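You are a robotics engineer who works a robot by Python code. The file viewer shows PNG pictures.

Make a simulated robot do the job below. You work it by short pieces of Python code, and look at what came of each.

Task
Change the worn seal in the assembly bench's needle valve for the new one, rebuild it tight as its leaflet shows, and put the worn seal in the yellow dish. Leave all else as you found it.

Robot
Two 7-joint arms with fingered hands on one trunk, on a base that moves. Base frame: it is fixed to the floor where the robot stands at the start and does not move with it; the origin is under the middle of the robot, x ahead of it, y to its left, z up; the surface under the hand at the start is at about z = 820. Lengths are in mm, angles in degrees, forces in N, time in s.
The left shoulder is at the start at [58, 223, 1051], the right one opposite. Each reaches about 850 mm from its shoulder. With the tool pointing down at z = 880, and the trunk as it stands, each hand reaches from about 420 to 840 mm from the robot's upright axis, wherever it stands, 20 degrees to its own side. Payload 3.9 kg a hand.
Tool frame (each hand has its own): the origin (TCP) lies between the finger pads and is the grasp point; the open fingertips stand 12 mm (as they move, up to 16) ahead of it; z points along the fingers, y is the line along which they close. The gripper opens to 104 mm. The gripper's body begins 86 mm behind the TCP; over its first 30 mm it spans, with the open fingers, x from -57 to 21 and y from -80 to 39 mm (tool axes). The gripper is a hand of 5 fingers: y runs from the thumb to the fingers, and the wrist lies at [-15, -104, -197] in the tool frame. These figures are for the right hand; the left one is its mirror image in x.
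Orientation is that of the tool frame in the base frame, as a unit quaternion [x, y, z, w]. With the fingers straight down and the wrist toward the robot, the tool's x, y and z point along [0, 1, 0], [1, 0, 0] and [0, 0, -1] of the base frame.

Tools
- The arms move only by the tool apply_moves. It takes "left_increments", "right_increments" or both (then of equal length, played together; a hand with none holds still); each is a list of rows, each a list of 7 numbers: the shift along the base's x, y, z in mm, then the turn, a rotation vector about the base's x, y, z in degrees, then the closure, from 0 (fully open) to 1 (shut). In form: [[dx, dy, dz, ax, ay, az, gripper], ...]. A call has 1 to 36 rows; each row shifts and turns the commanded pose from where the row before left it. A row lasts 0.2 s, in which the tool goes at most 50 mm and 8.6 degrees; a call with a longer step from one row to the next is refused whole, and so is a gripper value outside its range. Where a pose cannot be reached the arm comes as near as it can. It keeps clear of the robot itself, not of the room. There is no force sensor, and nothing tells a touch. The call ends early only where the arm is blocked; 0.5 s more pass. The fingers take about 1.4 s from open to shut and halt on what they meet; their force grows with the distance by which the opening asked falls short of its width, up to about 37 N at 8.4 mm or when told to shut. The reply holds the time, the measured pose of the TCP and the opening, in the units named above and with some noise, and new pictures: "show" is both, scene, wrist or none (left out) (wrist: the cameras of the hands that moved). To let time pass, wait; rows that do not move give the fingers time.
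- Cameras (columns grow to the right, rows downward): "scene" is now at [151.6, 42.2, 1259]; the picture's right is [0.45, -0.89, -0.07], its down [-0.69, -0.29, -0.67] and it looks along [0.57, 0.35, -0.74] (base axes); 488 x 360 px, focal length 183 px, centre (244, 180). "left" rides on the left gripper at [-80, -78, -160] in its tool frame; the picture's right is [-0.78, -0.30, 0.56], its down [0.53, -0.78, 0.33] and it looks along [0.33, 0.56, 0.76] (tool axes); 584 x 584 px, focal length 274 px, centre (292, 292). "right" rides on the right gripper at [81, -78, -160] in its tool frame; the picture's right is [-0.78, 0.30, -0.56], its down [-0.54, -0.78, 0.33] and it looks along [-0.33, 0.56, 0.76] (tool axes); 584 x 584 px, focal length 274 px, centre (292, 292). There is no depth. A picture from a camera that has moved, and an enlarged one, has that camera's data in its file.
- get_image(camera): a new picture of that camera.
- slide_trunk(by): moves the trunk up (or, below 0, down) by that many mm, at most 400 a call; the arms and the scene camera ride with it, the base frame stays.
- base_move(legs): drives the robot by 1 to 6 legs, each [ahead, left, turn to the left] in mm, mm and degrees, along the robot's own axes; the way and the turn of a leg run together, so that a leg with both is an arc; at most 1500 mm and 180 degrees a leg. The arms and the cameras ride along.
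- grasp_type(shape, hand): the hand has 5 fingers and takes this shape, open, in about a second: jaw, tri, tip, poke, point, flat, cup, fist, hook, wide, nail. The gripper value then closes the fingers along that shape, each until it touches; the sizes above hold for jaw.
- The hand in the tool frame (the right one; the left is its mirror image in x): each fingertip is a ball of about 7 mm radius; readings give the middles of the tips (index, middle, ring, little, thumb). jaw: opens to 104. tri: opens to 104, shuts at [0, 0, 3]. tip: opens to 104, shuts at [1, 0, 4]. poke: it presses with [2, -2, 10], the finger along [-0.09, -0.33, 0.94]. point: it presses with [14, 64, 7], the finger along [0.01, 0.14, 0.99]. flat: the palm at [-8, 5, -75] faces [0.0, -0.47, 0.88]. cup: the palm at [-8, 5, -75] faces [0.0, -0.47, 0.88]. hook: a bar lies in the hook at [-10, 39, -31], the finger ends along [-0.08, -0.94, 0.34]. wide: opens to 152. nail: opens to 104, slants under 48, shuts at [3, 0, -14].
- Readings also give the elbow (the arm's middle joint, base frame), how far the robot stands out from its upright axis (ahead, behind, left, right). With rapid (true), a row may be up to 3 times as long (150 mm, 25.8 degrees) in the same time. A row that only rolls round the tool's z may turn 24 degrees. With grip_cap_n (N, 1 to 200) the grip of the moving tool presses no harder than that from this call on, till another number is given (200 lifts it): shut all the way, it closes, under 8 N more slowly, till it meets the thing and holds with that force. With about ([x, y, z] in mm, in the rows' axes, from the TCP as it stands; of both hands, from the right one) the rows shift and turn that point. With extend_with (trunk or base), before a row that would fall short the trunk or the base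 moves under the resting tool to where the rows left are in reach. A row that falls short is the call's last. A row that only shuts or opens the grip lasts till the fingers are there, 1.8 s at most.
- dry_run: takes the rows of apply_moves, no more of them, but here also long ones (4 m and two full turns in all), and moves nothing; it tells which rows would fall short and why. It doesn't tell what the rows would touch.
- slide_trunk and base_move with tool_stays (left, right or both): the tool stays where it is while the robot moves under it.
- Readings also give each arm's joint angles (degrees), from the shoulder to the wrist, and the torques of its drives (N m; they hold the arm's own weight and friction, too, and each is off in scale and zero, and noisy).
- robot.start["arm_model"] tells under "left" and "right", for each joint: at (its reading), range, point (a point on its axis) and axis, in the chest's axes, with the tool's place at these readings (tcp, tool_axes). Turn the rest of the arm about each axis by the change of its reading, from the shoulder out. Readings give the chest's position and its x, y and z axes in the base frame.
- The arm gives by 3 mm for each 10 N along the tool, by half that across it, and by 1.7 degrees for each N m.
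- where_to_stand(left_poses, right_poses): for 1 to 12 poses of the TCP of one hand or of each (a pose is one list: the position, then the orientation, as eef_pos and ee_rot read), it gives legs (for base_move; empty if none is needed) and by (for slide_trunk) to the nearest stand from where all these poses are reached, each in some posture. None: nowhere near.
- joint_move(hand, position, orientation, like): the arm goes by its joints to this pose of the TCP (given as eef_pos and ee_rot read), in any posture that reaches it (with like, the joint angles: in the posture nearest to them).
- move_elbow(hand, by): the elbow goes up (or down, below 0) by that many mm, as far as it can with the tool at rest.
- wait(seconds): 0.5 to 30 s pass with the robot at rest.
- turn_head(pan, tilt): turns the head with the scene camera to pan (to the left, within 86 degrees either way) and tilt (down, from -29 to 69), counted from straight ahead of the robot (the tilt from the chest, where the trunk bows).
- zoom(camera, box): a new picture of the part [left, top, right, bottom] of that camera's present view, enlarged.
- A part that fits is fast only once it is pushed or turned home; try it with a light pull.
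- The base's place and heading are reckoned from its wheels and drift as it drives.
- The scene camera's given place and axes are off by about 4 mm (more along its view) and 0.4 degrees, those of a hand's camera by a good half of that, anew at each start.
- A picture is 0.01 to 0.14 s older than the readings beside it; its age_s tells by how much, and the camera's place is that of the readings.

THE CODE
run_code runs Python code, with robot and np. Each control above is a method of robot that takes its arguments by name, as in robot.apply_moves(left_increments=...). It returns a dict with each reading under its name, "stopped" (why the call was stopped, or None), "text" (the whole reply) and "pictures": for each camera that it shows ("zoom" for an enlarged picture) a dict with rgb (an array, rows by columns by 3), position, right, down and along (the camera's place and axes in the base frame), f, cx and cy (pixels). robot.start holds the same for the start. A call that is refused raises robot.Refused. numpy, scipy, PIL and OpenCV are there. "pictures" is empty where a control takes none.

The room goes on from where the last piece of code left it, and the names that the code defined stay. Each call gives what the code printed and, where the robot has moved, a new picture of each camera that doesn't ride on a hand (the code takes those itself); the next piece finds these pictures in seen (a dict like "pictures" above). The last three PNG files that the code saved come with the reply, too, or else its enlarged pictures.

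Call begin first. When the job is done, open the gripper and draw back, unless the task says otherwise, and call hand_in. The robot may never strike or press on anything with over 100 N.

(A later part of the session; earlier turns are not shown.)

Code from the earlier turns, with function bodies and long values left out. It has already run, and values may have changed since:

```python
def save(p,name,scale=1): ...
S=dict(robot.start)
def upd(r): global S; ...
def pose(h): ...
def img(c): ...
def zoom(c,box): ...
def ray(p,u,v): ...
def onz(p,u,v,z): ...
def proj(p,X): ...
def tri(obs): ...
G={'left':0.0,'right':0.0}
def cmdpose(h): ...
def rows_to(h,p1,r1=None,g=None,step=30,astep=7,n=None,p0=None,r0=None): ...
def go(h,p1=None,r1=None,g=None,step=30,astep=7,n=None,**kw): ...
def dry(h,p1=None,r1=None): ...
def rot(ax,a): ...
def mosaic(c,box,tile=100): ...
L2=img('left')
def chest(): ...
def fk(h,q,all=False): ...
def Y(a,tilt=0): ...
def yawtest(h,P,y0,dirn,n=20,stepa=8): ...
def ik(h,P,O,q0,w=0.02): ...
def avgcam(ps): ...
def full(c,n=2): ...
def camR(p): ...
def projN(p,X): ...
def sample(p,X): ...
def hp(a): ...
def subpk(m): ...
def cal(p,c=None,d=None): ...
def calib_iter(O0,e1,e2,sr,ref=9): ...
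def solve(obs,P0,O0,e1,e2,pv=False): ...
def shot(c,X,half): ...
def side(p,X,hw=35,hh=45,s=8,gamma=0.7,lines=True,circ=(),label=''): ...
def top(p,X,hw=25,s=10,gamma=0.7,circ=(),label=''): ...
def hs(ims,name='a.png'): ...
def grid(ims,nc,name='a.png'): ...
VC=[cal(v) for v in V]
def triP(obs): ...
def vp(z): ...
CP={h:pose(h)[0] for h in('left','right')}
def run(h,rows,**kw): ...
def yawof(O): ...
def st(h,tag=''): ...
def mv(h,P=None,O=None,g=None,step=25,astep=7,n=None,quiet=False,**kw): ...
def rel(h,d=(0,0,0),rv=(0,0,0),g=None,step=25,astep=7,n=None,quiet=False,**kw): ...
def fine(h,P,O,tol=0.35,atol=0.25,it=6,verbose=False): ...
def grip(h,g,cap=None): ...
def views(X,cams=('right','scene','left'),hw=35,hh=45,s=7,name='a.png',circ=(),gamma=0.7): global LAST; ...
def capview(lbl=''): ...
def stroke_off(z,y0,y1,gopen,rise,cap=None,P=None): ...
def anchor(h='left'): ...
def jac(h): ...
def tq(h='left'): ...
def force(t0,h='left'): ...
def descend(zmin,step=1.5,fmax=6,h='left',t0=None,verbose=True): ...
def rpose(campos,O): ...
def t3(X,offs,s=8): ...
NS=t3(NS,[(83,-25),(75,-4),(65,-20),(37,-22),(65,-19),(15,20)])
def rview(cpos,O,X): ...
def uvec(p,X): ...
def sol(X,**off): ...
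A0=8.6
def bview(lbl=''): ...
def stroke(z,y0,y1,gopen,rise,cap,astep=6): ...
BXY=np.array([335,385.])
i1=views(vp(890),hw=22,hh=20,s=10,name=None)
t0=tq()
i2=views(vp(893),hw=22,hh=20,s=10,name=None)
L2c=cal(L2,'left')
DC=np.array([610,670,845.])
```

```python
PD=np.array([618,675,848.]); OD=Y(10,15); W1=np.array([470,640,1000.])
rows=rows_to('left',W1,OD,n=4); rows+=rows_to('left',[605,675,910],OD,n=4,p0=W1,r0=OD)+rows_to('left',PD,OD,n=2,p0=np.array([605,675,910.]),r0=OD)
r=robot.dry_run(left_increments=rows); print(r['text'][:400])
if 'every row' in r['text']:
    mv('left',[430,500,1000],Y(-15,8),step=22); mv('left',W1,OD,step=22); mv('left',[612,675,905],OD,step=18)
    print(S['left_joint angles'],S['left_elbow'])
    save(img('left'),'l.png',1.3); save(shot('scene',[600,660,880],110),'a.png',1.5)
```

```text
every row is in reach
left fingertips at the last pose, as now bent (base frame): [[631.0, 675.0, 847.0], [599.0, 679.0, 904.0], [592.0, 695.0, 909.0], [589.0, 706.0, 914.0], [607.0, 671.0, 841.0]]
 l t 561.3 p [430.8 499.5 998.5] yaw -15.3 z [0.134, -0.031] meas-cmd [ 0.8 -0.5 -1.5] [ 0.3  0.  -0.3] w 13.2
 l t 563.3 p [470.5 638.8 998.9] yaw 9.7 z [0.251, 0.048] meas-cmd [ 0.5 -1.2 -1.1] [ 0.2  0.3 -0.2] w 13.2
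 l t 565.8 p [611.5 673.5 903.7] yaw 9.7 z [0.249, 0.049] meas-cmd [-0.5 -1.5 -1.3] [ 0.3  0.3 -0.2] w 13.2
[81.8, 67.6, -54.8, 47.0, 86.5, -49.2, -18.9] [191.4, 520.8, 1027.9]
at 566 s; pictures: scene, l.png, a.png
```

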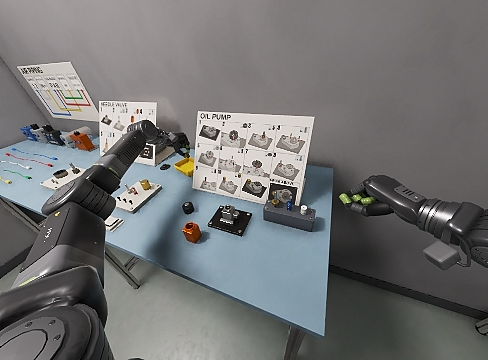

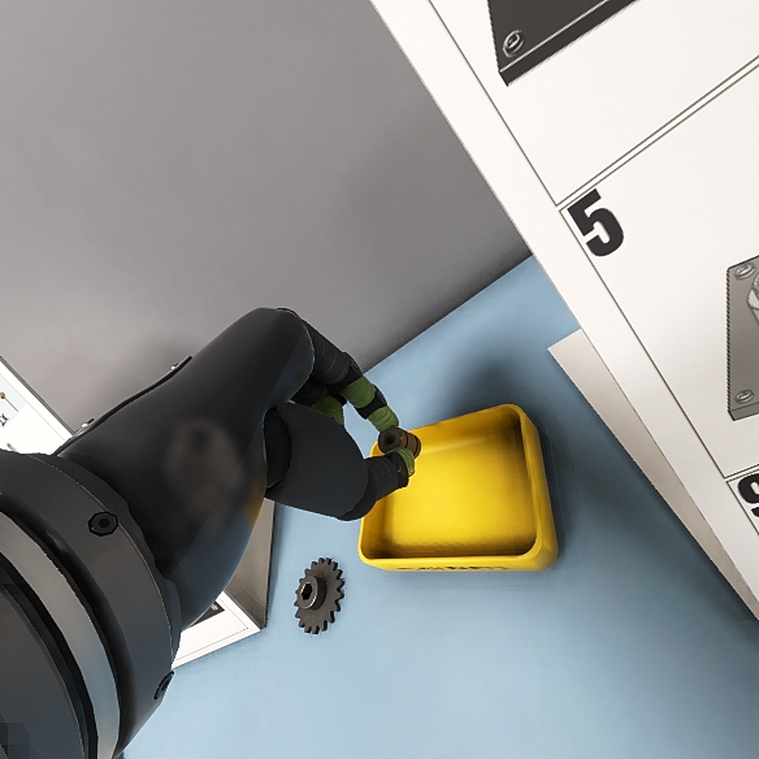

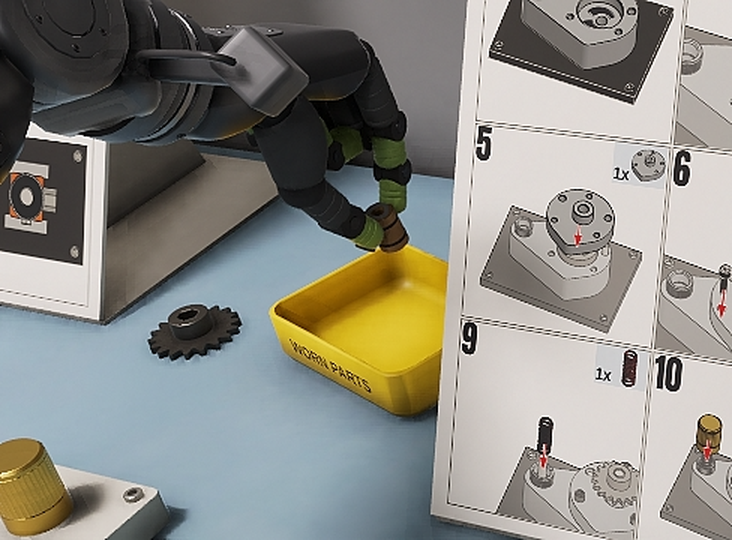

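```python
mv('left',[614,677,856],OD,step=10)
descend(843,1.5,3.0)
save(shot('scene',[605,670,850],70),'a.png',1.5); save(shot('left',[612,677,835],70),'l.png',1.0)
```

```text
l t 567.5 p [613.8 674.8 853.7] yaw 9.7 z [0.249, 0.049] meas-cmd [-0.2 -2.2 -2.3] [ 0.3  0.3 -0.2] w 13.2
cmd z 853.0 p [613.4 675.3 850.4] F [ 0.1 -0.7  0.2] w 13.2
cmd z 851.5 p [613.4 673.2 850.5] F [-1.1 -0.6  0.9] w 13.2
cmd z 850.0 p [612.4 676.2 849.5] F [ 0.9  0.  -0.7] w 13.2
cmd z 848.5 p [613.  677.1 847.4] F [ 0.3 -0.2 -0. ] w 13.2
cmd z 847.0 p [612.8 677.2 846.6] F [ 0.6 -0.5 -0.7] w 13.2
cmd z 845.5 p [612.  674.7 845.8] F [ 0.2 -0.4 -2.7] w 13.2
cmd z 844.0 p [613.1 676.3 845.2] F [ 0.3 -0.6 -3.5] w 13.2
at 573 s; pictures: scene, a.png, l.png
```

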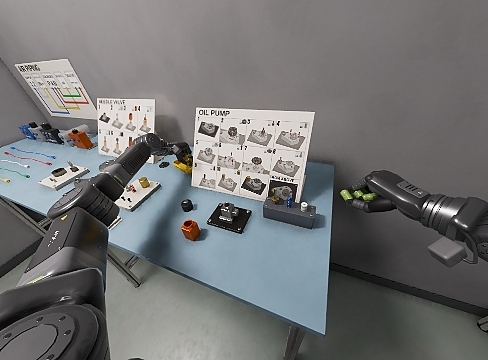

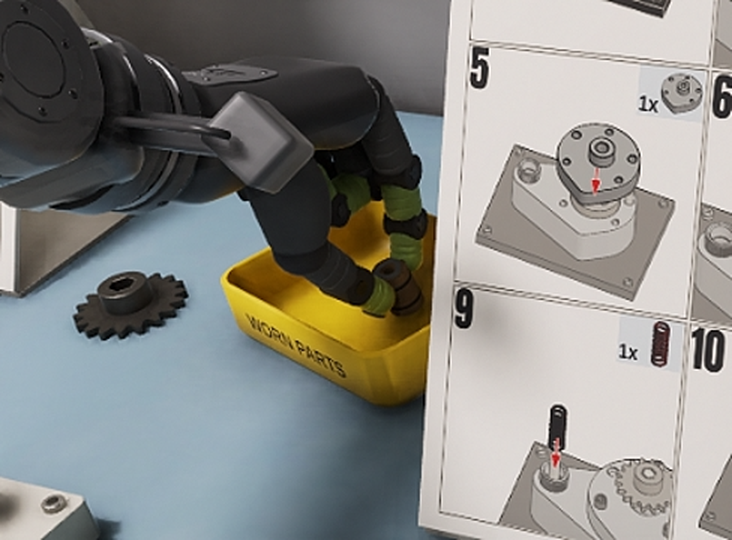

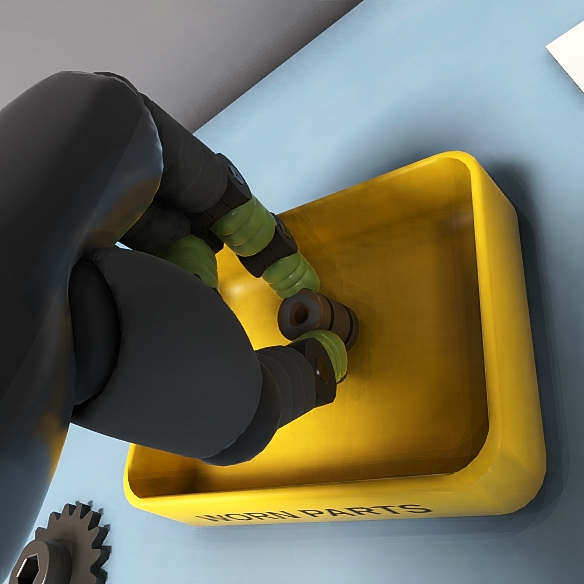

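```python
rel('left',(0,0,1),quiet=True)
grip('left',0.72)
rel('left',(0,0,55),step=8)
save(shot('left',[612,677,835],70),'l.png',1.0)
anchor(); mv('left',W1,OD,step=25); mv('left',[430,500,1000],Y(-15,8),step=25)
mv('left',vp(1000)+[50,-50,0],Y(-60),step=28)
p=shot('left',vp(878),25); hs([top(p,vp(882.3),18,12,gamma=0.6,circ=[12,8.5])]+views(NS,('right','scene'),hw=25,hh=30,s=7,name=None))
```

```text
grip 0.72 w 29.9 [[-0.3, 21.8, 4.2], [7.8, -4.1, -49.6], [0.1, -22.3, 3.9]]
 l t 576.7 p [614.7 676.4 900.2] yaw 9.9 z [0.252, 0.05] meas-cmd [ 0.7 -0.6  0.2] [ 0.3  0.2 -0.1] w 30.0
 l t 579.1 p [467.  641.5 999.1] yaw 10.0 z [0.258, 0.048] meas-cmd [-3.   1.5 -0.9] [ 0.2 -0.2  0. ] w 30.0
 l t 581.0 p [426.5 500.1 999.3] yaw -15.1 z [0.132, -0.037] meas-cmd [-3.5  0.1 -0.7] [-0.1  0.2 -0.1] w 30.0
 l t 584.1 p [ 491.   276.5 1000.8] yaw -59.9 z [-0.003, -0.005] meas-cmd [-0.2  2.6  0.8] [-0.3  0.2  0.1] w 30.0
at 584 s; pictures: scene, l.png, a.png
```

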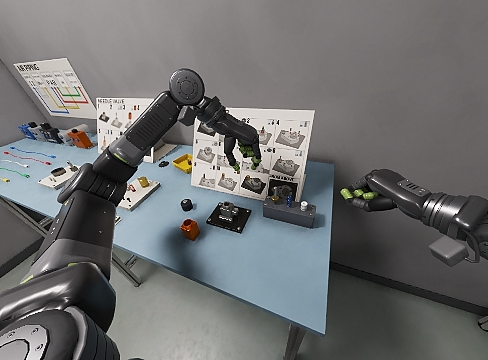

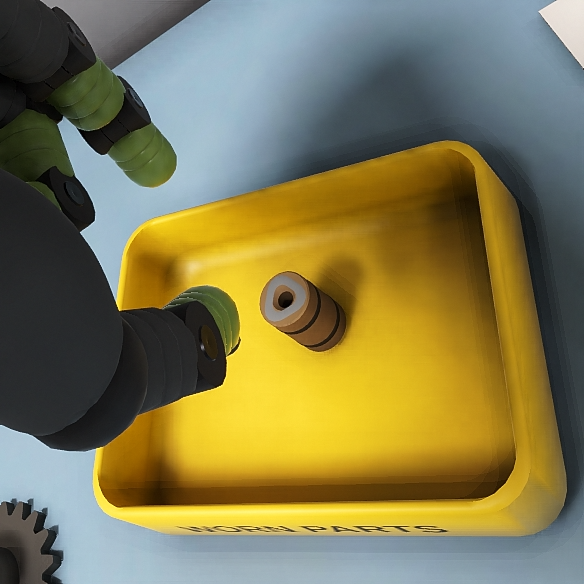

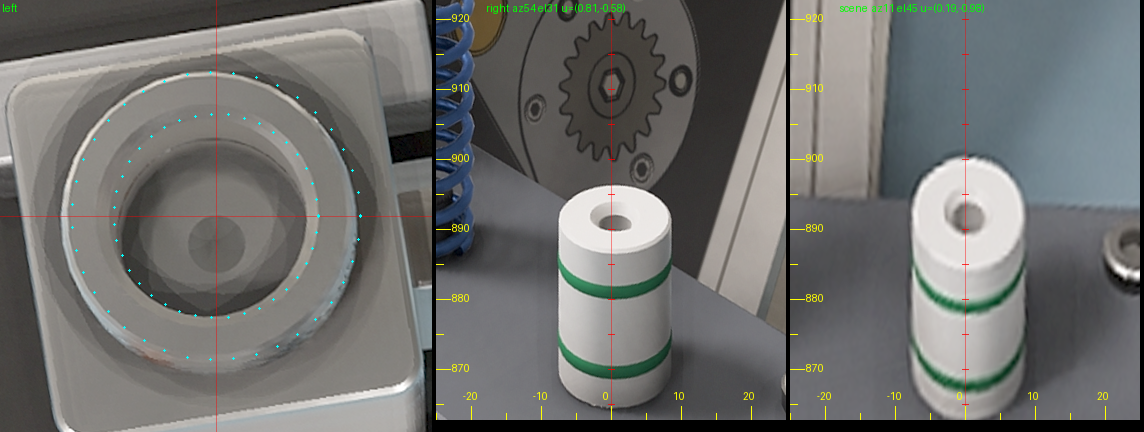

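```python
anchor()
mv('left',np.r_[NS[:2],990],Y(-40),g=0.68,step=25)
mv('left',np.r_[NS[:2]+[0,-0.3],912],Y(-40),step=12)
views(NS+[0,0,8],hw=30,hh=28,s=10);
```

```text
l t 586.2 p [534.1 116.4 987.6] yaw -40.0 z [-0.001, 0.002] meas-cmd [-0.  -2.9 -2.4] [ 0.1  0.  -0. ] w 32.9
 l t 588.1 p [534.1 115.3 908.8] yaw -40.0 z [-0.001, 0.002] meas-cmd [-0.  -3.7 -3.2] [ 0.1  0.  -0. ] w 32.9
at 588 s; pictures: scene, a.png
```

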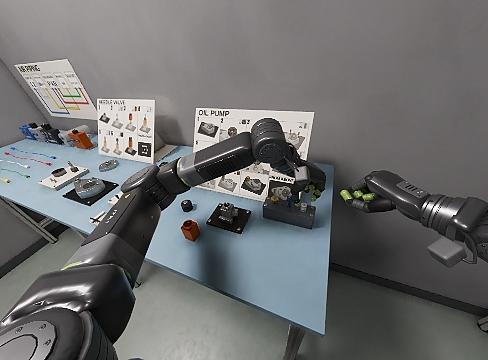

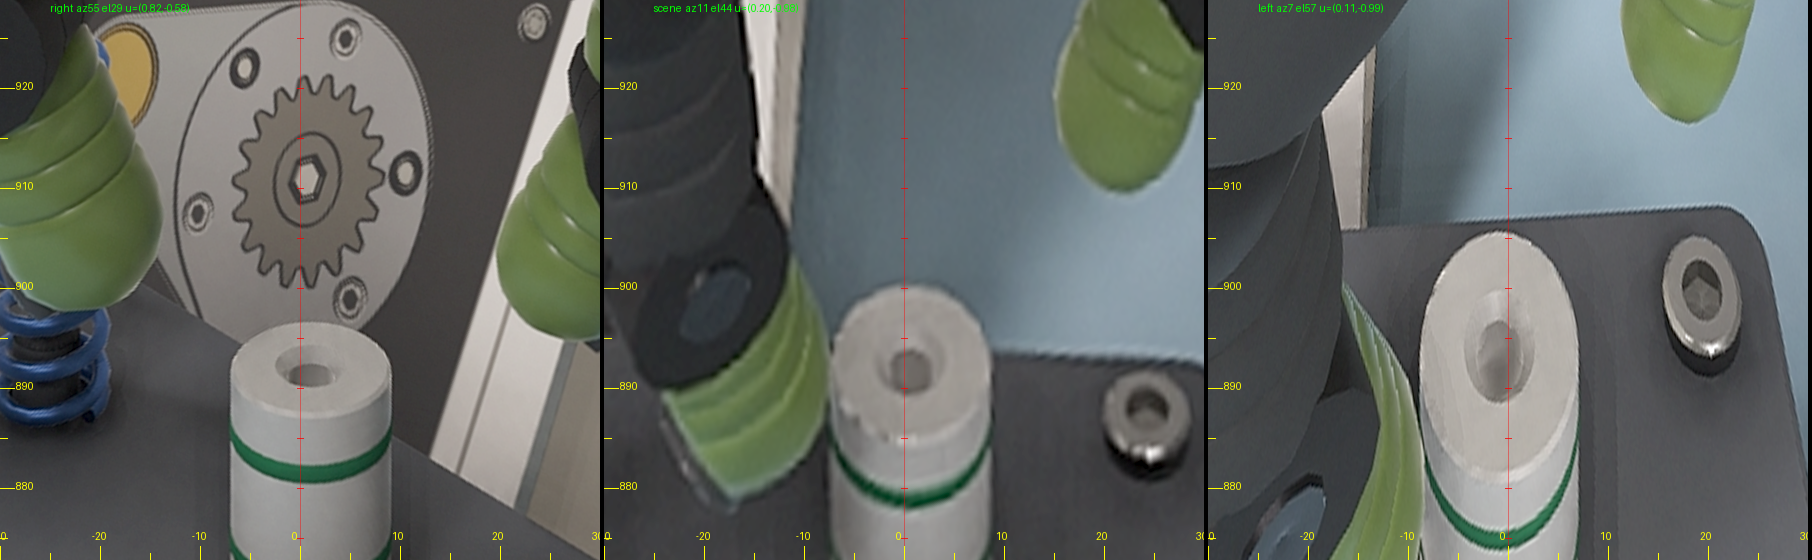

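```python
rel('left',(0.4,3.2,-6),n=2); rel('left',(0,0,-10),n=4)
grip('left',0.74)
views(NS+[0,0,0],hw=25,hh=22,s=12);
```

```text
l t 588.9 p [534.4 118.7 904.2] yaw -40.0 z [0.001, 0.003] meas-cmd [-0.1 -3.5 -1.8] [ 0.2 -0.1 -0. ] w 32.9
 l t 590.0 p [531.9 118.8 894.3] yaw -40.0 z [0.001, 0.003] meas-cmd [-2.6 -3.4 -1.7] [ 0.2 -0.1 -0. ] w 32.9
grip 0.74 w 25.6 [[-1.4, 15.5, 3.1], [9.0, -3.8, -47.9], [-1.5, -16.7, 1.8]]
at 591 s; pictures: scene, a.png
```

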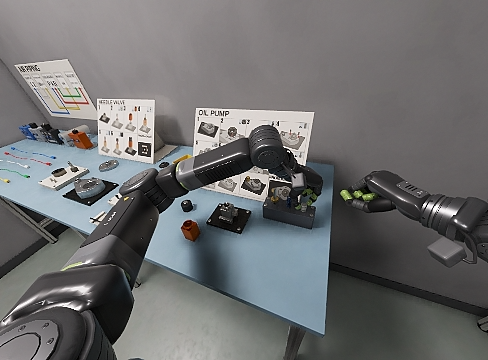

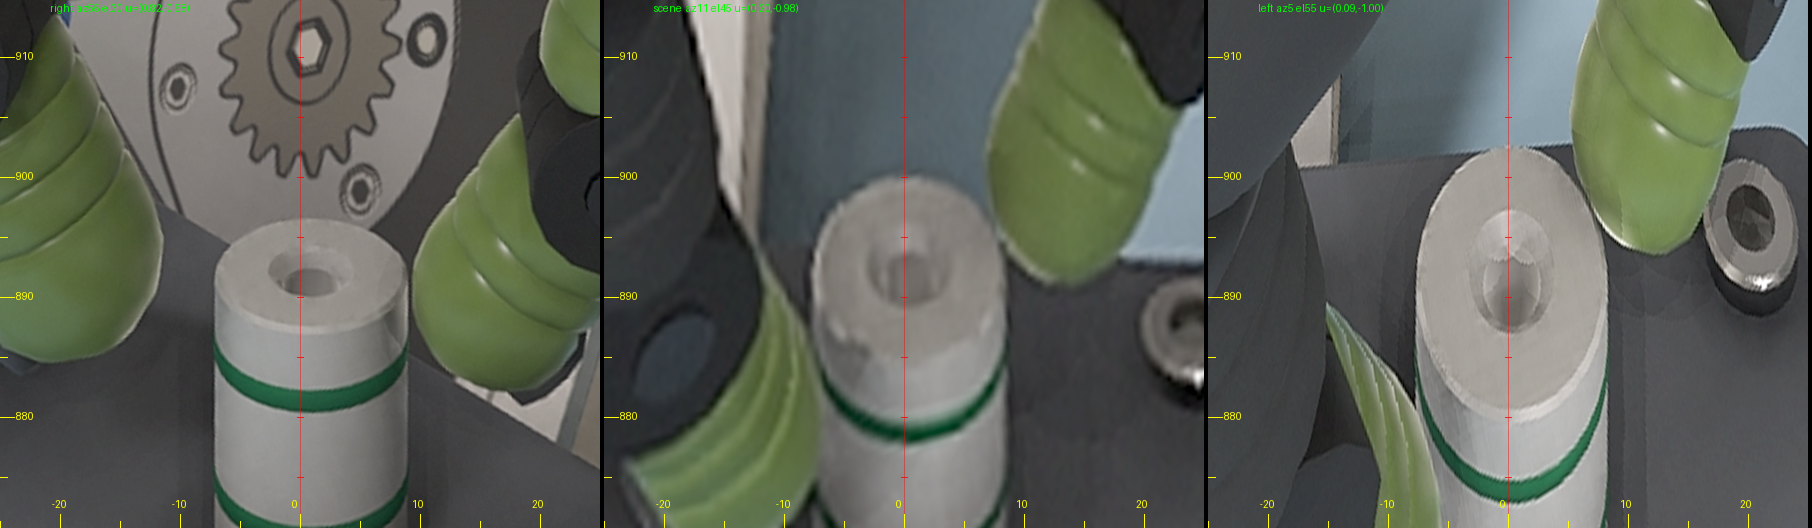

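```python
rel('left',(1.2,0,-1.2))
i1=views(NS,hw=22,hh=20,s=10,name=None)
hs(i1)
```

```text
l t 591.7 p [534.  119.7 894.5] yaw -40.0 z [-0.001, 0.002] meas-cmd [-1.7 -2.5 -0.3] [ 0.1  0.  -0. ] w 28.5
at 592 s; pictures: scene, a.png
```

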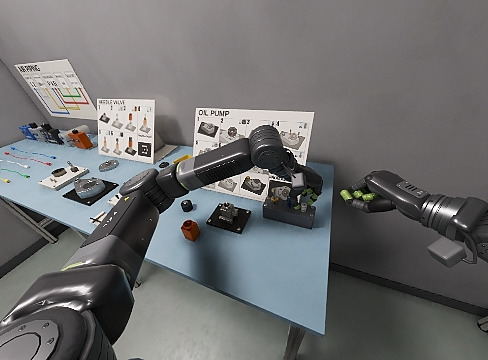

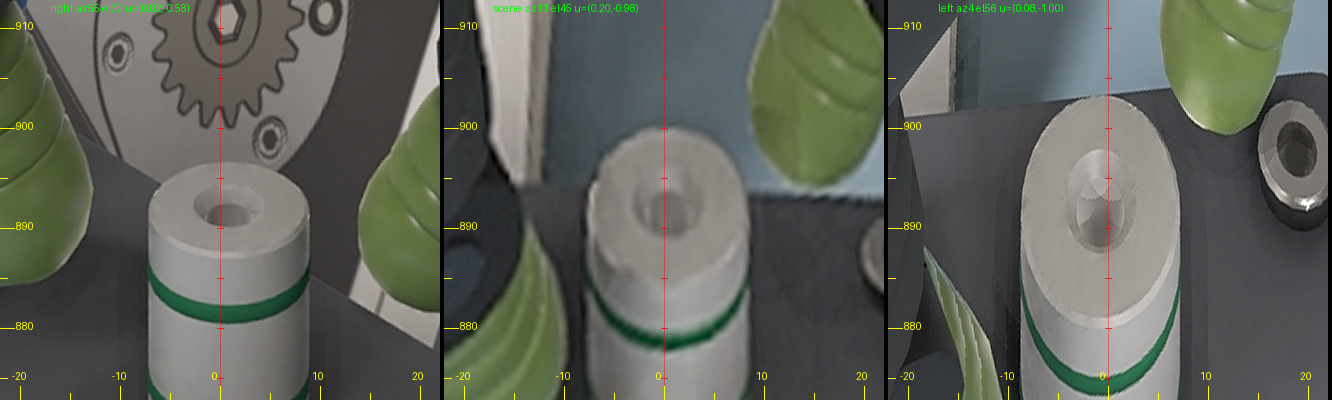

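```python
rel('left',(0,-0.3,-1.5))
i1=views(NS,hw=22,hh=20,s=10,name=None)
grip('left',1.0,cap=10); st('left'); t0=tq()
rel('left',(0,0,4),n=2); print(force(t0)); rel('left',(0,0,8),n=3); print(force(t0))
i2=views(NS+[0,0,2],hw=22,hh=20,s=10,name=None)
grid(i1+i2,3)
```

```text
l t 592.2 p [533.6 120.  892.3] yaw -40.0 z [0.001, 0.003] meas-cmd [-2.1 -1.9 -1. ] [ 0.2 -0.1 -0. ] w 28.5
grip 1.0 w 12.9 [[-1.2, 12.1, 4.1], [9.8, -2.8, -52.3], [0.2, -12.7, 1.8]]
 l t 593.7 p [533.6 119.8 892.3] yaw -40.0 z [0.002, 0.001] meas-cmd [-2.1 -2.1 -1. ] [ 0.  -0.1 -0. ] w 12.9
 l t 594.6 p [534.  118.8 896.4] yaw -40.0 z [0.0, 0.0] meas-cmd [-1.7 -3.1 -0.9] [-0. -0. -0.] w 13.5
[-0.1  0.2  0.2]
 l t 595.5 p [534.2 117.9 905.3] yaw -40.0 z [0.0, 0.0] meas-cmd [-1.5 -4.   0. ] [-0. -0. -0.] w 13.5
[ 0.6 -0.5  0.1]
at 596 s; pictures: scene, a.png
```

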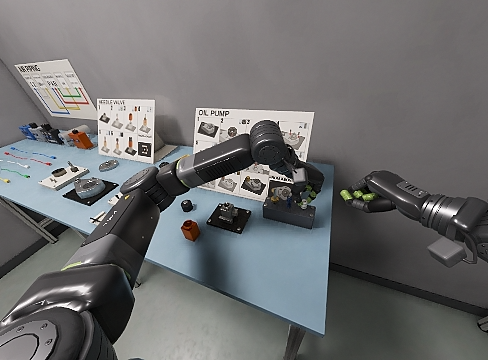

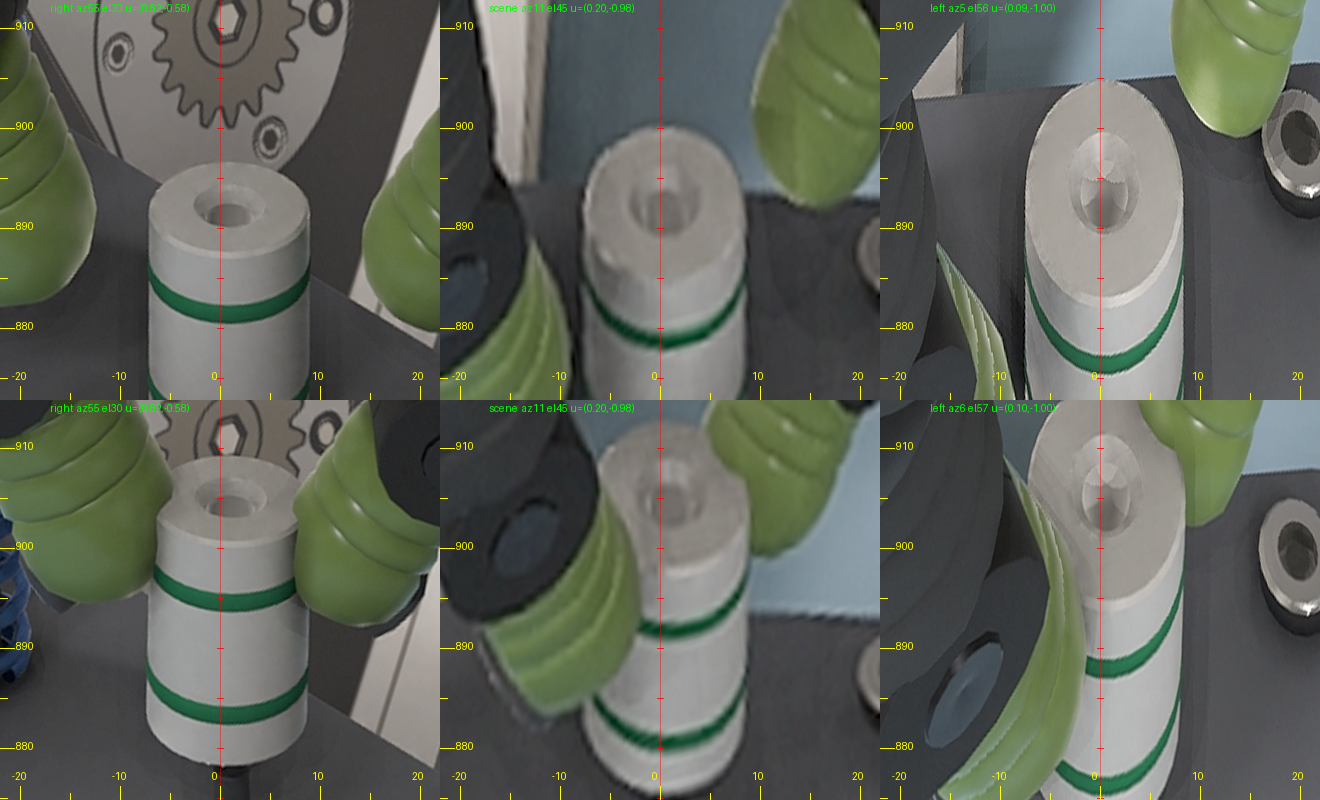

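```python
rel('left',(0,0,12),step=3); rel('left',(0,0,65),step=13); anchor()
mv('left',vp(980),Y(-45),step=18)
mv('left',vp(925),Y(-45),step=12); mv('left',vp(913),Y(-45),step=4)
views(vp(893),hw=22,hh=26,s=12);
```

```text
l t 596.7 p [533.8 119.7 915.1] yaw -40.0 z [0.001, 0.003] meas-cmd [-1.9 -2.2 -2.2] [ 0.2 -0.1 -0. ] w 13.4
 l t 598.1 p [533.5 120.8 980.3] yaw -40.0 z [-0.001, 0.002] meas-cmd [-2.2 -1.1 -2. ] [ 0.1  0.  -0. ] w 13.4
 l t 601.3 p [441.4 321.3 981.3] yaw -45.2 z [-0.001, 0.002] meas-cmd [ 0.2 -2.6  1.3] [ 0.1  0.  -0.2] w 14.2
 l t 602.6 p [440.3 324.3 927.8] yaw -45.2 z [-0.001, 0.002] meas-cmd [-0.9  0.4  2.8] [ 0.1  0.  -0.2] w 14.2
 l t 603.5 p [441.5 323.1 915.3] yaw -45.2 z [-0.001, 0.002] meas-cmd [ 0.3 -0.8  2.3] [ 0.1  0.  -0.2] w 14.2
at 604 s; pictures: scene, a.png
```

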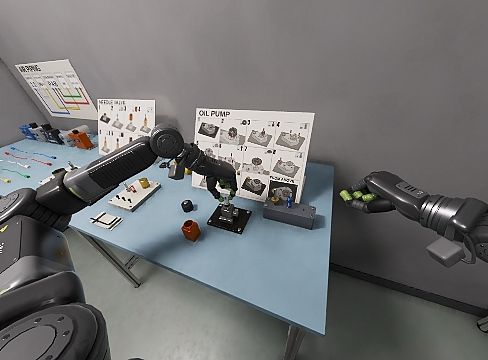

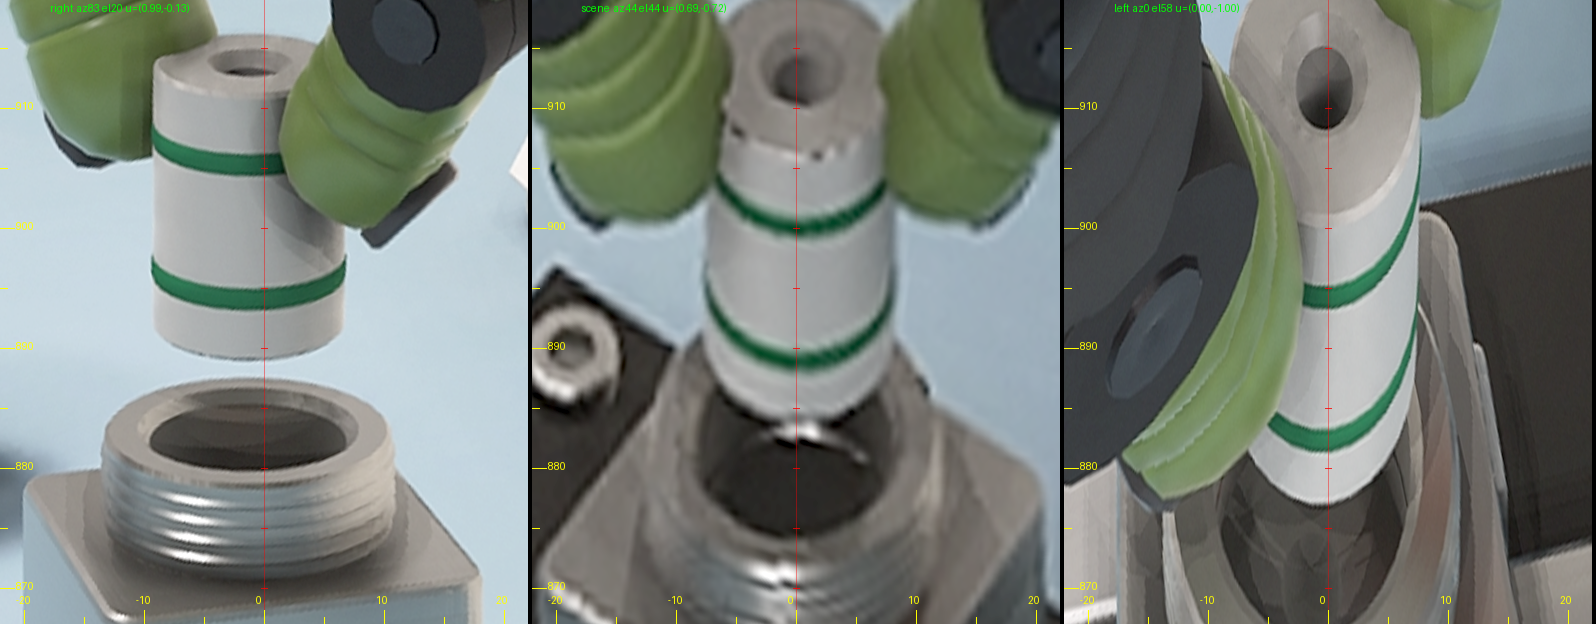

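```python
rel('left',(0,0.3,-6.5),n=3); t0=tq()
views(vp(888),hw=18,hh=20,s=14);
```

```text
l t 604.4 p [441.3 323.4 907. ] yaw -45.1 z [-0.003, 0.001] meas-cmd [ 0.1 -0.8  0.5] [ 0.1  0.1 -0.1] w 14.2
at 604 s; pictures: scene, a.png
```

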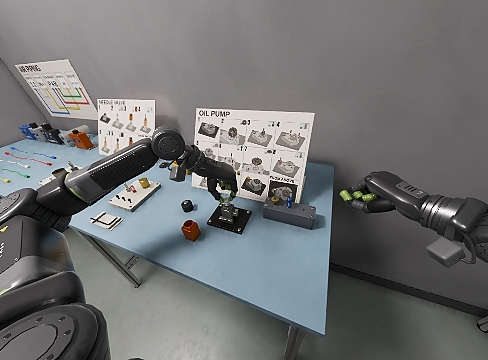

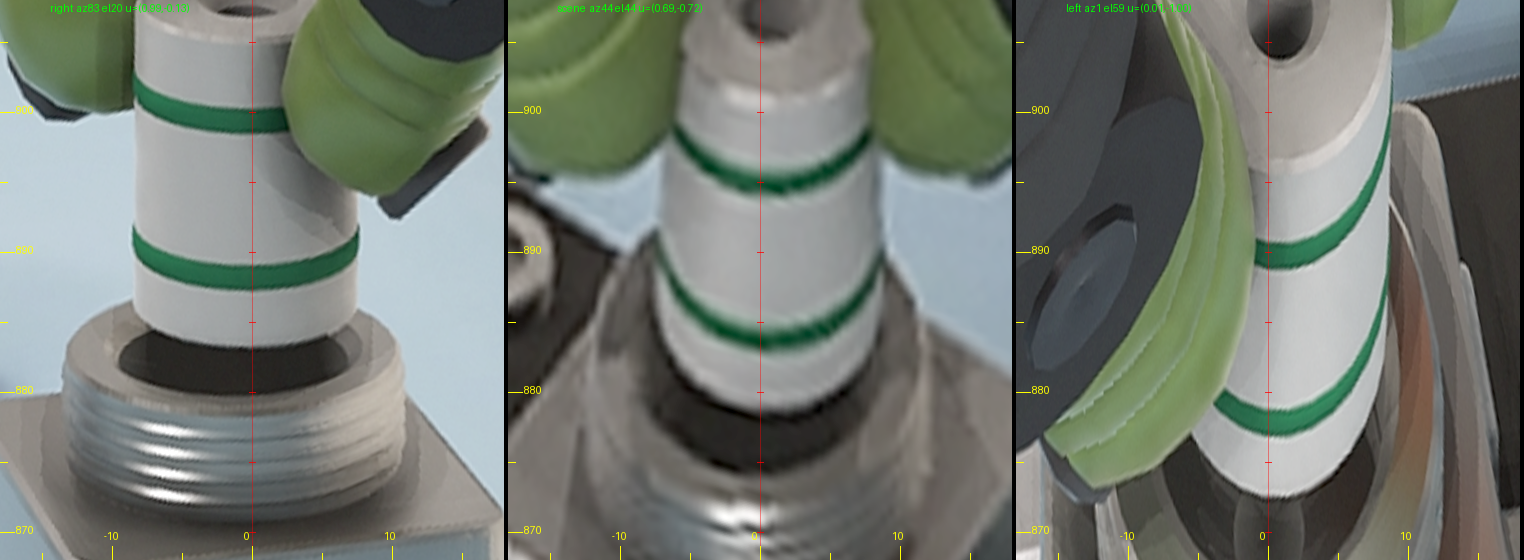

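```python
rel('left',(-0.6,0.6,-2))
descend(CP['left'][2]-6,1.5,4,t0=t0)
views(vp(888),hw=18,hh=20,s=14);
```

```text
l t 605.1 p [441.2 324.2 904.7] yaw -45.2 z [-0.001, 0.002] meas-cmd [ 0.6 -0.6  0.2] [ 0.1  0.  -0.2] w 14.2
cmd z 903.0 p [441.7 324.3 903.6] F [ 0.2  0.1 -0.7] w 14.2
cmd z 901.5 p [442.2 324.  902.2] F [ 0.7 -0.6 -0.9] w 14.3
cmd z 900.0 p [441.4 322.8 901.6] F [-0.  -0.2 -0.7] w 14.3
cmd z 898.5 p [441.6 323.  900. ] F [-0.2 -0.1 -0.1] w 14.3
at 607 s; pictures: scene, a.png
```

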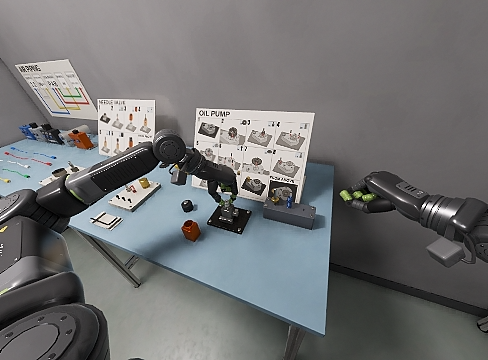

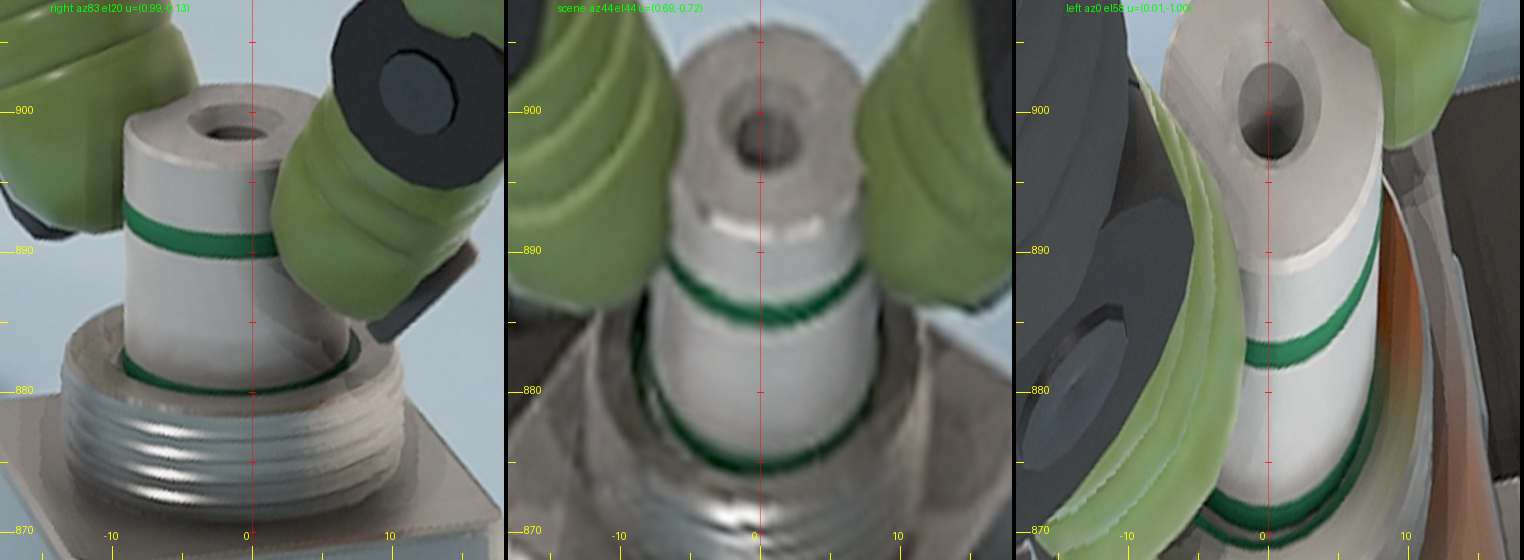

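```python
descend(888,1.5,4.5,t0=t0)
i1=views(vp(888),hw=18,hh=18,s=14,name=None)
hs(i1)
```

```text
cmd z 897.0 p [441.6 323.4 899.6] F [-0.2  0.2 -0.4] w 14.3
cmd z 895.5 p [440.9 323.3 897. ] F [-0.2 -0.  -0.5] w 14.3
cmd z 894.0 p [441.8 324.2 895.7] F [-0.3  0.1 -0.2] w 14.3
cmd z 892.5 p [441.2 323.8 892.8] F [-0.3 -0.2 -0.7] w 14.3
cmd z 891.0 p [441.3 323.9 892.4] F [-0.4  0.3 -2.4] w 14.3
cmd z 889.5 p [442.6 323.8 892.3] F [ 0.1  0.1 -4.8] w 14.5
at 611 s; pictures: scene, a.png
```

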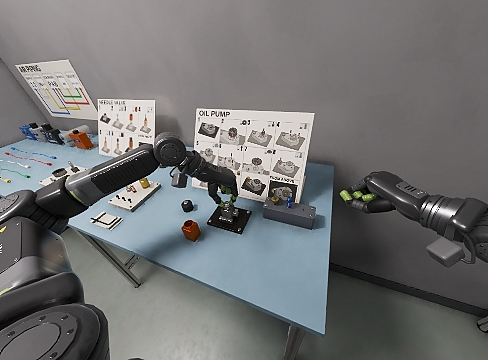

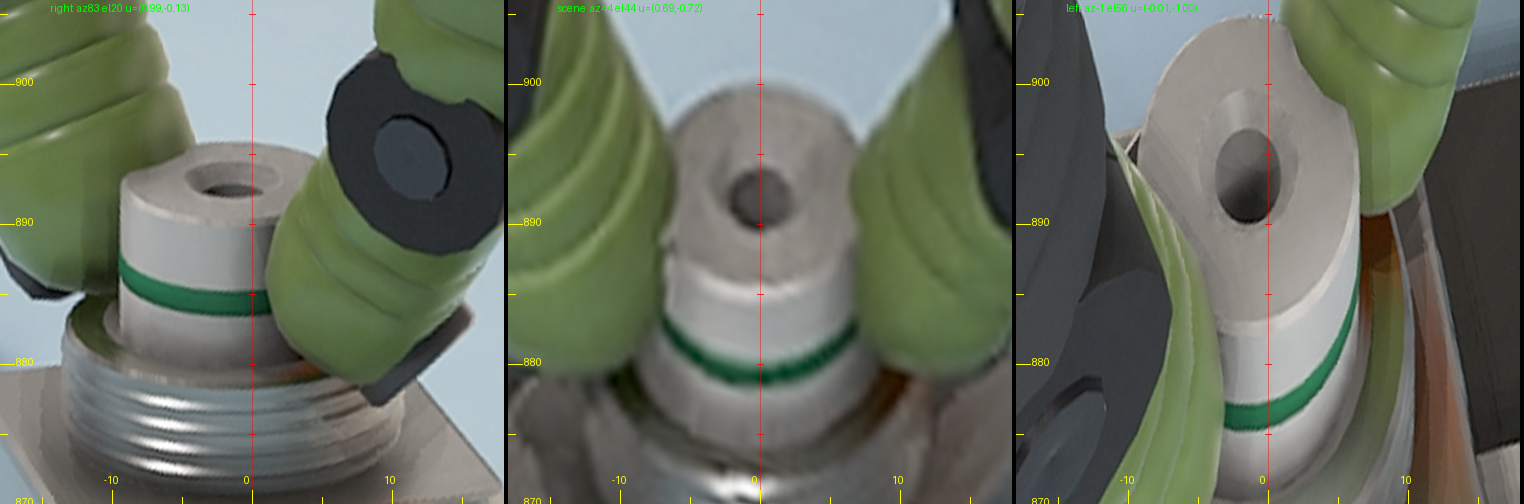

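```python
rel('left',(0,0,2),quiet=True)
grip('left',0.68)
rel('left',(0,0,25),step=6)
i1=views(vp(888),hw=18,hh=18,s=12,name=None)
rel('left',(0,0,45)); anchor()
upd(robot.grasp_type(shape='tri',hand='left')); G['left']=0
mv('left',np.r_[BXY,950],Y(A0),g=0.40)
mv('left',np.r_[BXY+[0.8,0],900],Y(A0),step=12)
p=shot('left',np.r_[BXY,865],40)
hs(i1+[top(p,np.r_[BXY,870.3],27,8,circ=[14])])
```

```text
grip 0.68 w 35.8 [[-0.2, 23.4, 3.9], [7.6, -3.8, -49.4], [0.0, -23.7, 2.7]]
 l t 614.5 p [439.4 323.3 918.1] yaw -45.3 z [-0.001, 0.002] meas-cmd [-1.2 -1.5  1.6] [ 0.1  0.  -0.3] w 36.1
 l t 615.3 p [442.3 322.9 960.7] yaw -45.1 z [0.001, 0.003] meas-cmd [ 1.7 -1.9 -0.8] [ 0.1 -0.1 -0.1] w 36.2
 l t 618.4 p [335.6 385.3 953.1] yaw 8.6 z [0.003, 0.0] meas-cmd [0.6 0.3 3.1] [ 0.  -0.2 -0. ] w 62.5
 l t 619.9 p [333.9 384.4 902.5] yaw 8.4 z [0.003, -0.003] meas-cmd [-1.9 -0.6  2.5] [-0.1 -0.2 -0.2] w 62.5
at 620 s; pictures: scene, a.png
```

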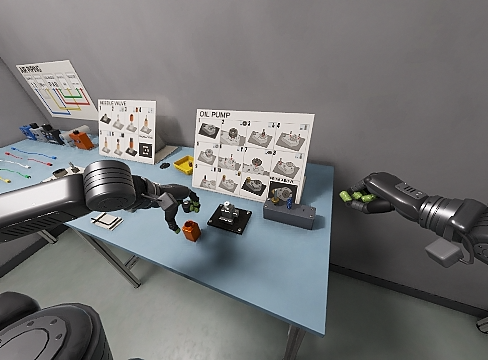

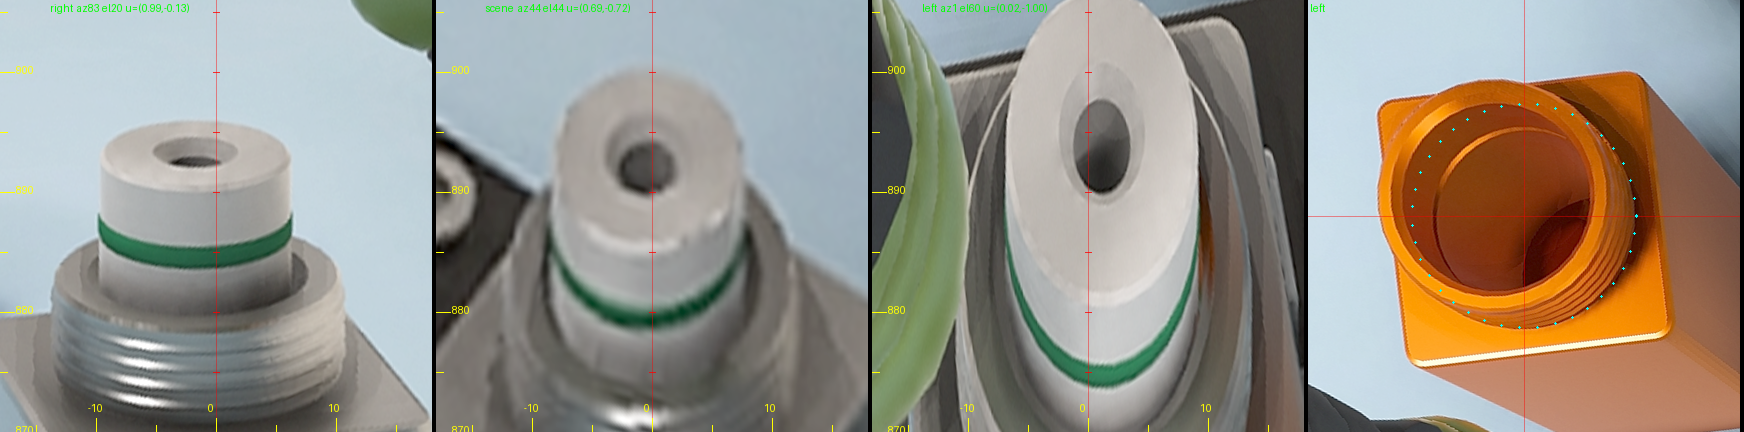

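```python
anchor()
mv('left',[334.9,384.8,864],Y(6.8),step=8)
e=np.array([334.7,384.8,864])-pose('left')[0]
if np.linalg.norm(e)>1.3: rel('left',0.7*e)
grip('left',1.0,cap=15); st('left')
rel('left',(0,0,10),step=3); rel('left',(0,0,85),step=15); anchor()
mv('left',vp(960),Y(A0),step=18)
mv('left',vp(945),Y(A0),step=5)
views(vp(910),hw=28,hh=48,s=8);
```

```text
l t 621.3 p [335.8 385.9 864.5] yaw 7.0 z [-0.003, 0.003] meas-cmd [0.9 1.1 0.5] [0.2 0.2 0.2] w 62.5
 l t 621.8 p [333.6 385.  863.5] yaw 7.0 z [-0.004, 0.004] meas-cmd [-0.5  1.  -0.1] [0.2 0.3 0.2] w 62.5
grip 1.0 w 27.7 [[-9.2, 18.3, 3.1], [9.3, 19.7, 4.1], [-0.1, -24.3, 2.8]]
 l t 623.9 p [333.9 384.7 863.1] yaw 7.0 z [-0.002, 0.004] meas-cmd [-0.2  0.7 -0.5] [0.2 0.1 0.2] w 27.7
 l t 625.2 p [334.4 383.9 872.7] yaw 7.0 z [-0.002, 0.004] meas-cmd [ 0.3 -0.1 -0.9] [0.2 0.1 0.2] w 27.4
 l t 626.9 p [332.9 385.9 958.7] yaw 7.0 z [-0.002, 0.004] meas-cmd [-1.2  1.9  0.1] [0.2 0.1 0.2] w 27.4
 l t 629.0 p [444.1 320.9 961.8] yaw 8.3 z [0.001, 0.004] meas-cmd [ 2.9 -3.   1.8] [ 0.2 -0.1 -0.2] w 27.4
 l t 630.0 p [444.8 323.8 944.9] yaw 8.4 z [-0.0, 0.006] meas-cmd [ 3.6 -0.1 -0.1] [ 0.3  0.  -0.2] w 27.4
at 630 s; pictures: scene, a.png
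```

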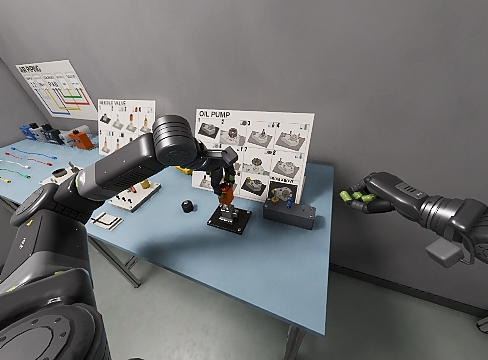

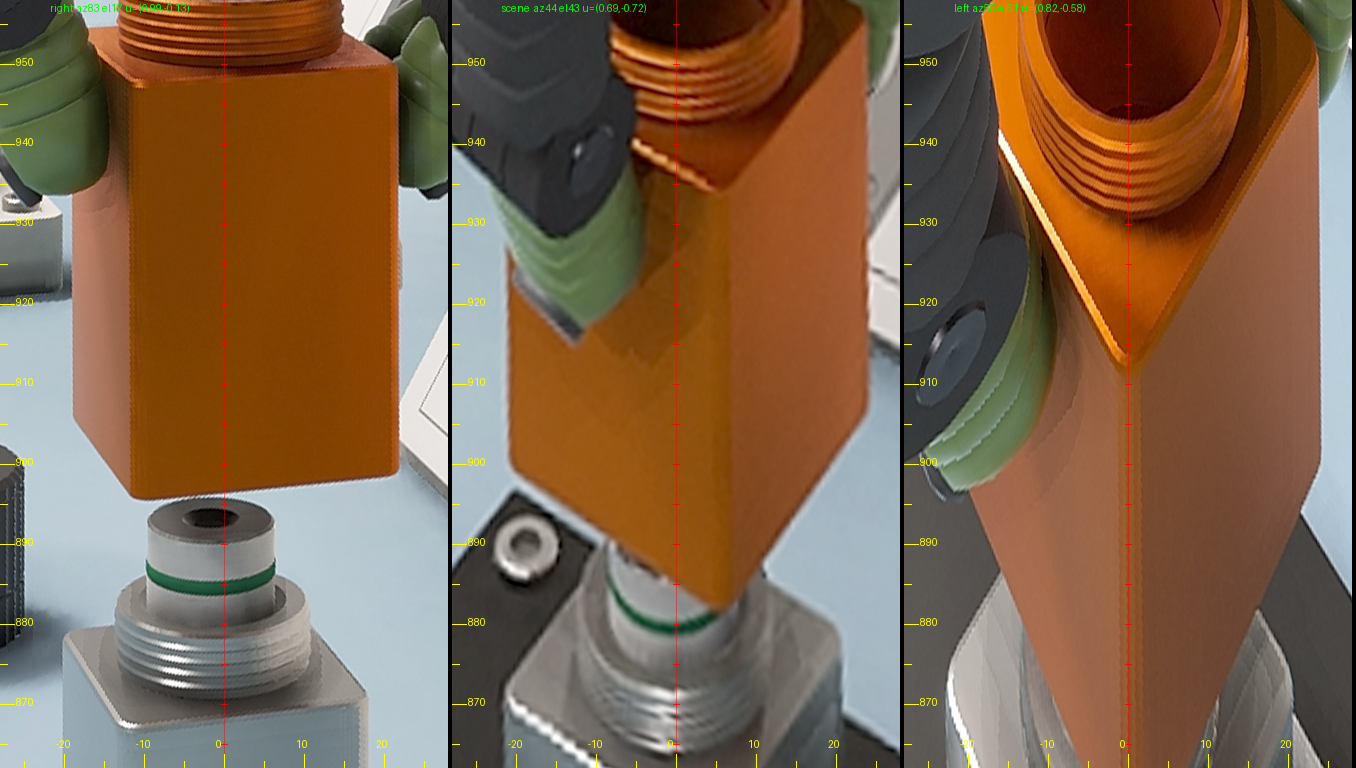

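```python
rel('left',(-2.4,0.2,-4),n=2); t0=tq()
descend(CP['left'][2]-12,3,4,t0=t0)
views(vp(885),hw=28,hh=25,s=10);
```

```text
l t 630.7 p [441.5 324.6 940.8] yaw 8.3 z [0.001, 0.004] meas-cmd [ 2.7  0.5 -0.2] [ 0.2 -0.1 -0.2] w 27.4
cmd z 938.0 p [442.6 323.3 938.1] F [-0.3 -0.1  0.4] w 27.3
cmd z 935.0 p [441.9 323.7 936.4] F [-0.3  0.   0.1] w 26.6
cmd z 932.0 p [440.9 323.7 934.5] F [-0.4  0.2  0.1] w 26.5
cmd z 929.0 p [442.  324.1 929.3] F [ 0.2  0.5 -0. ] w 26.1
at 633 s; pictures: scene, a.png
```

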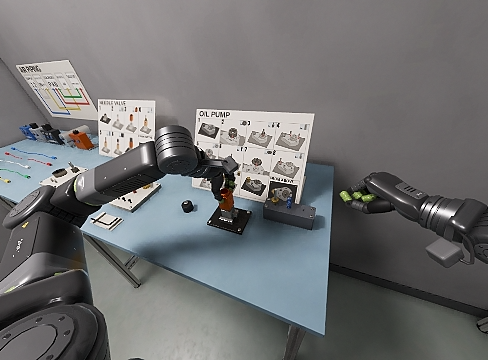

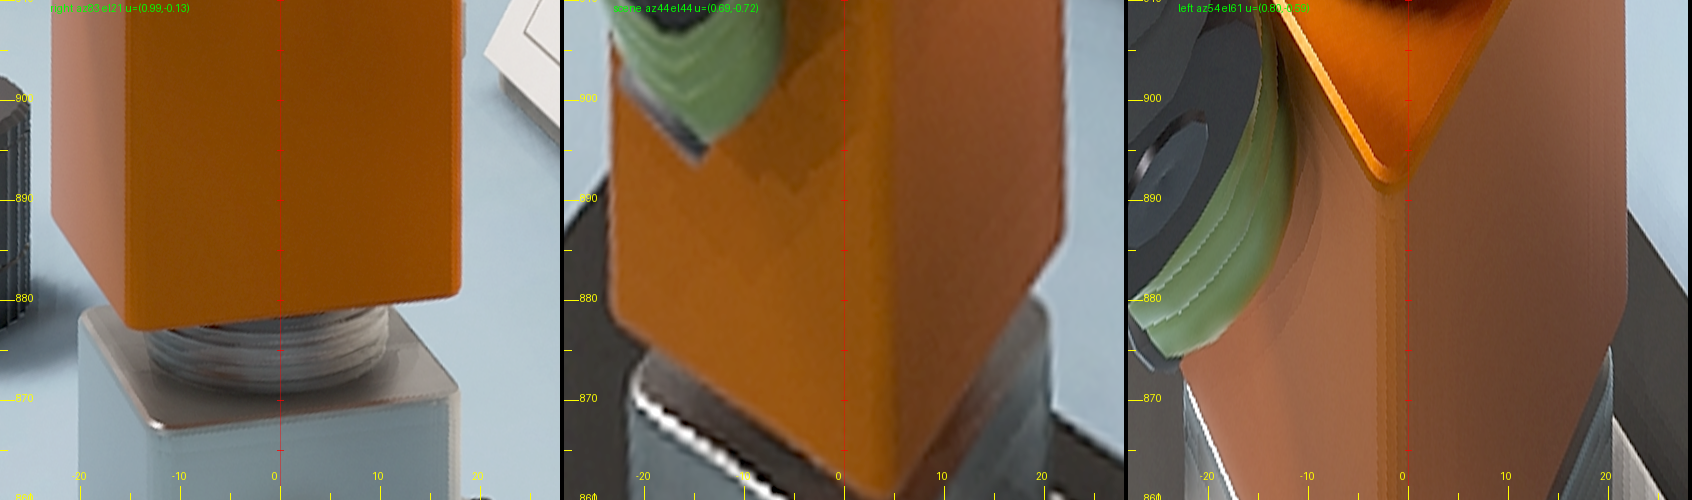

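```python
rel('left',(1.0,0.6,-1.5))
descend(917,1.5,3.5,t0=t0)
views(vp(885),hw=28,hh=25,s=10);
```

```text
l t 633.8 p [443.3 324.  926.6] yaw 8.4 z [-0.0, 0.006] meas-cmd [ 3.5 -0.7 -0.9] [ 0.3  0.  -0.2] w 26.1
cmd z 926.0 p [441.4 324.9 927.2] F [-0.7  0.5 -0.2] w 26.1
cmd z 924.5 p [443.2 323.8 923.6] F [-3.1  0.4  1.4] w 25.5
cmd z 923.0 p [443.4 323.9 923.5] F [-2.2  0.4 -0. ] w 26.1
cmd z 921.5 p [443.3 324.  923.2] F [-2.6  0.  -2.3] w 26.3
cmd z 920.0 p [442.6 324.2 921.9] F [-0.4  0.1 -6.1] w 26.4
at 637 s; pictures: scene, a.png
```

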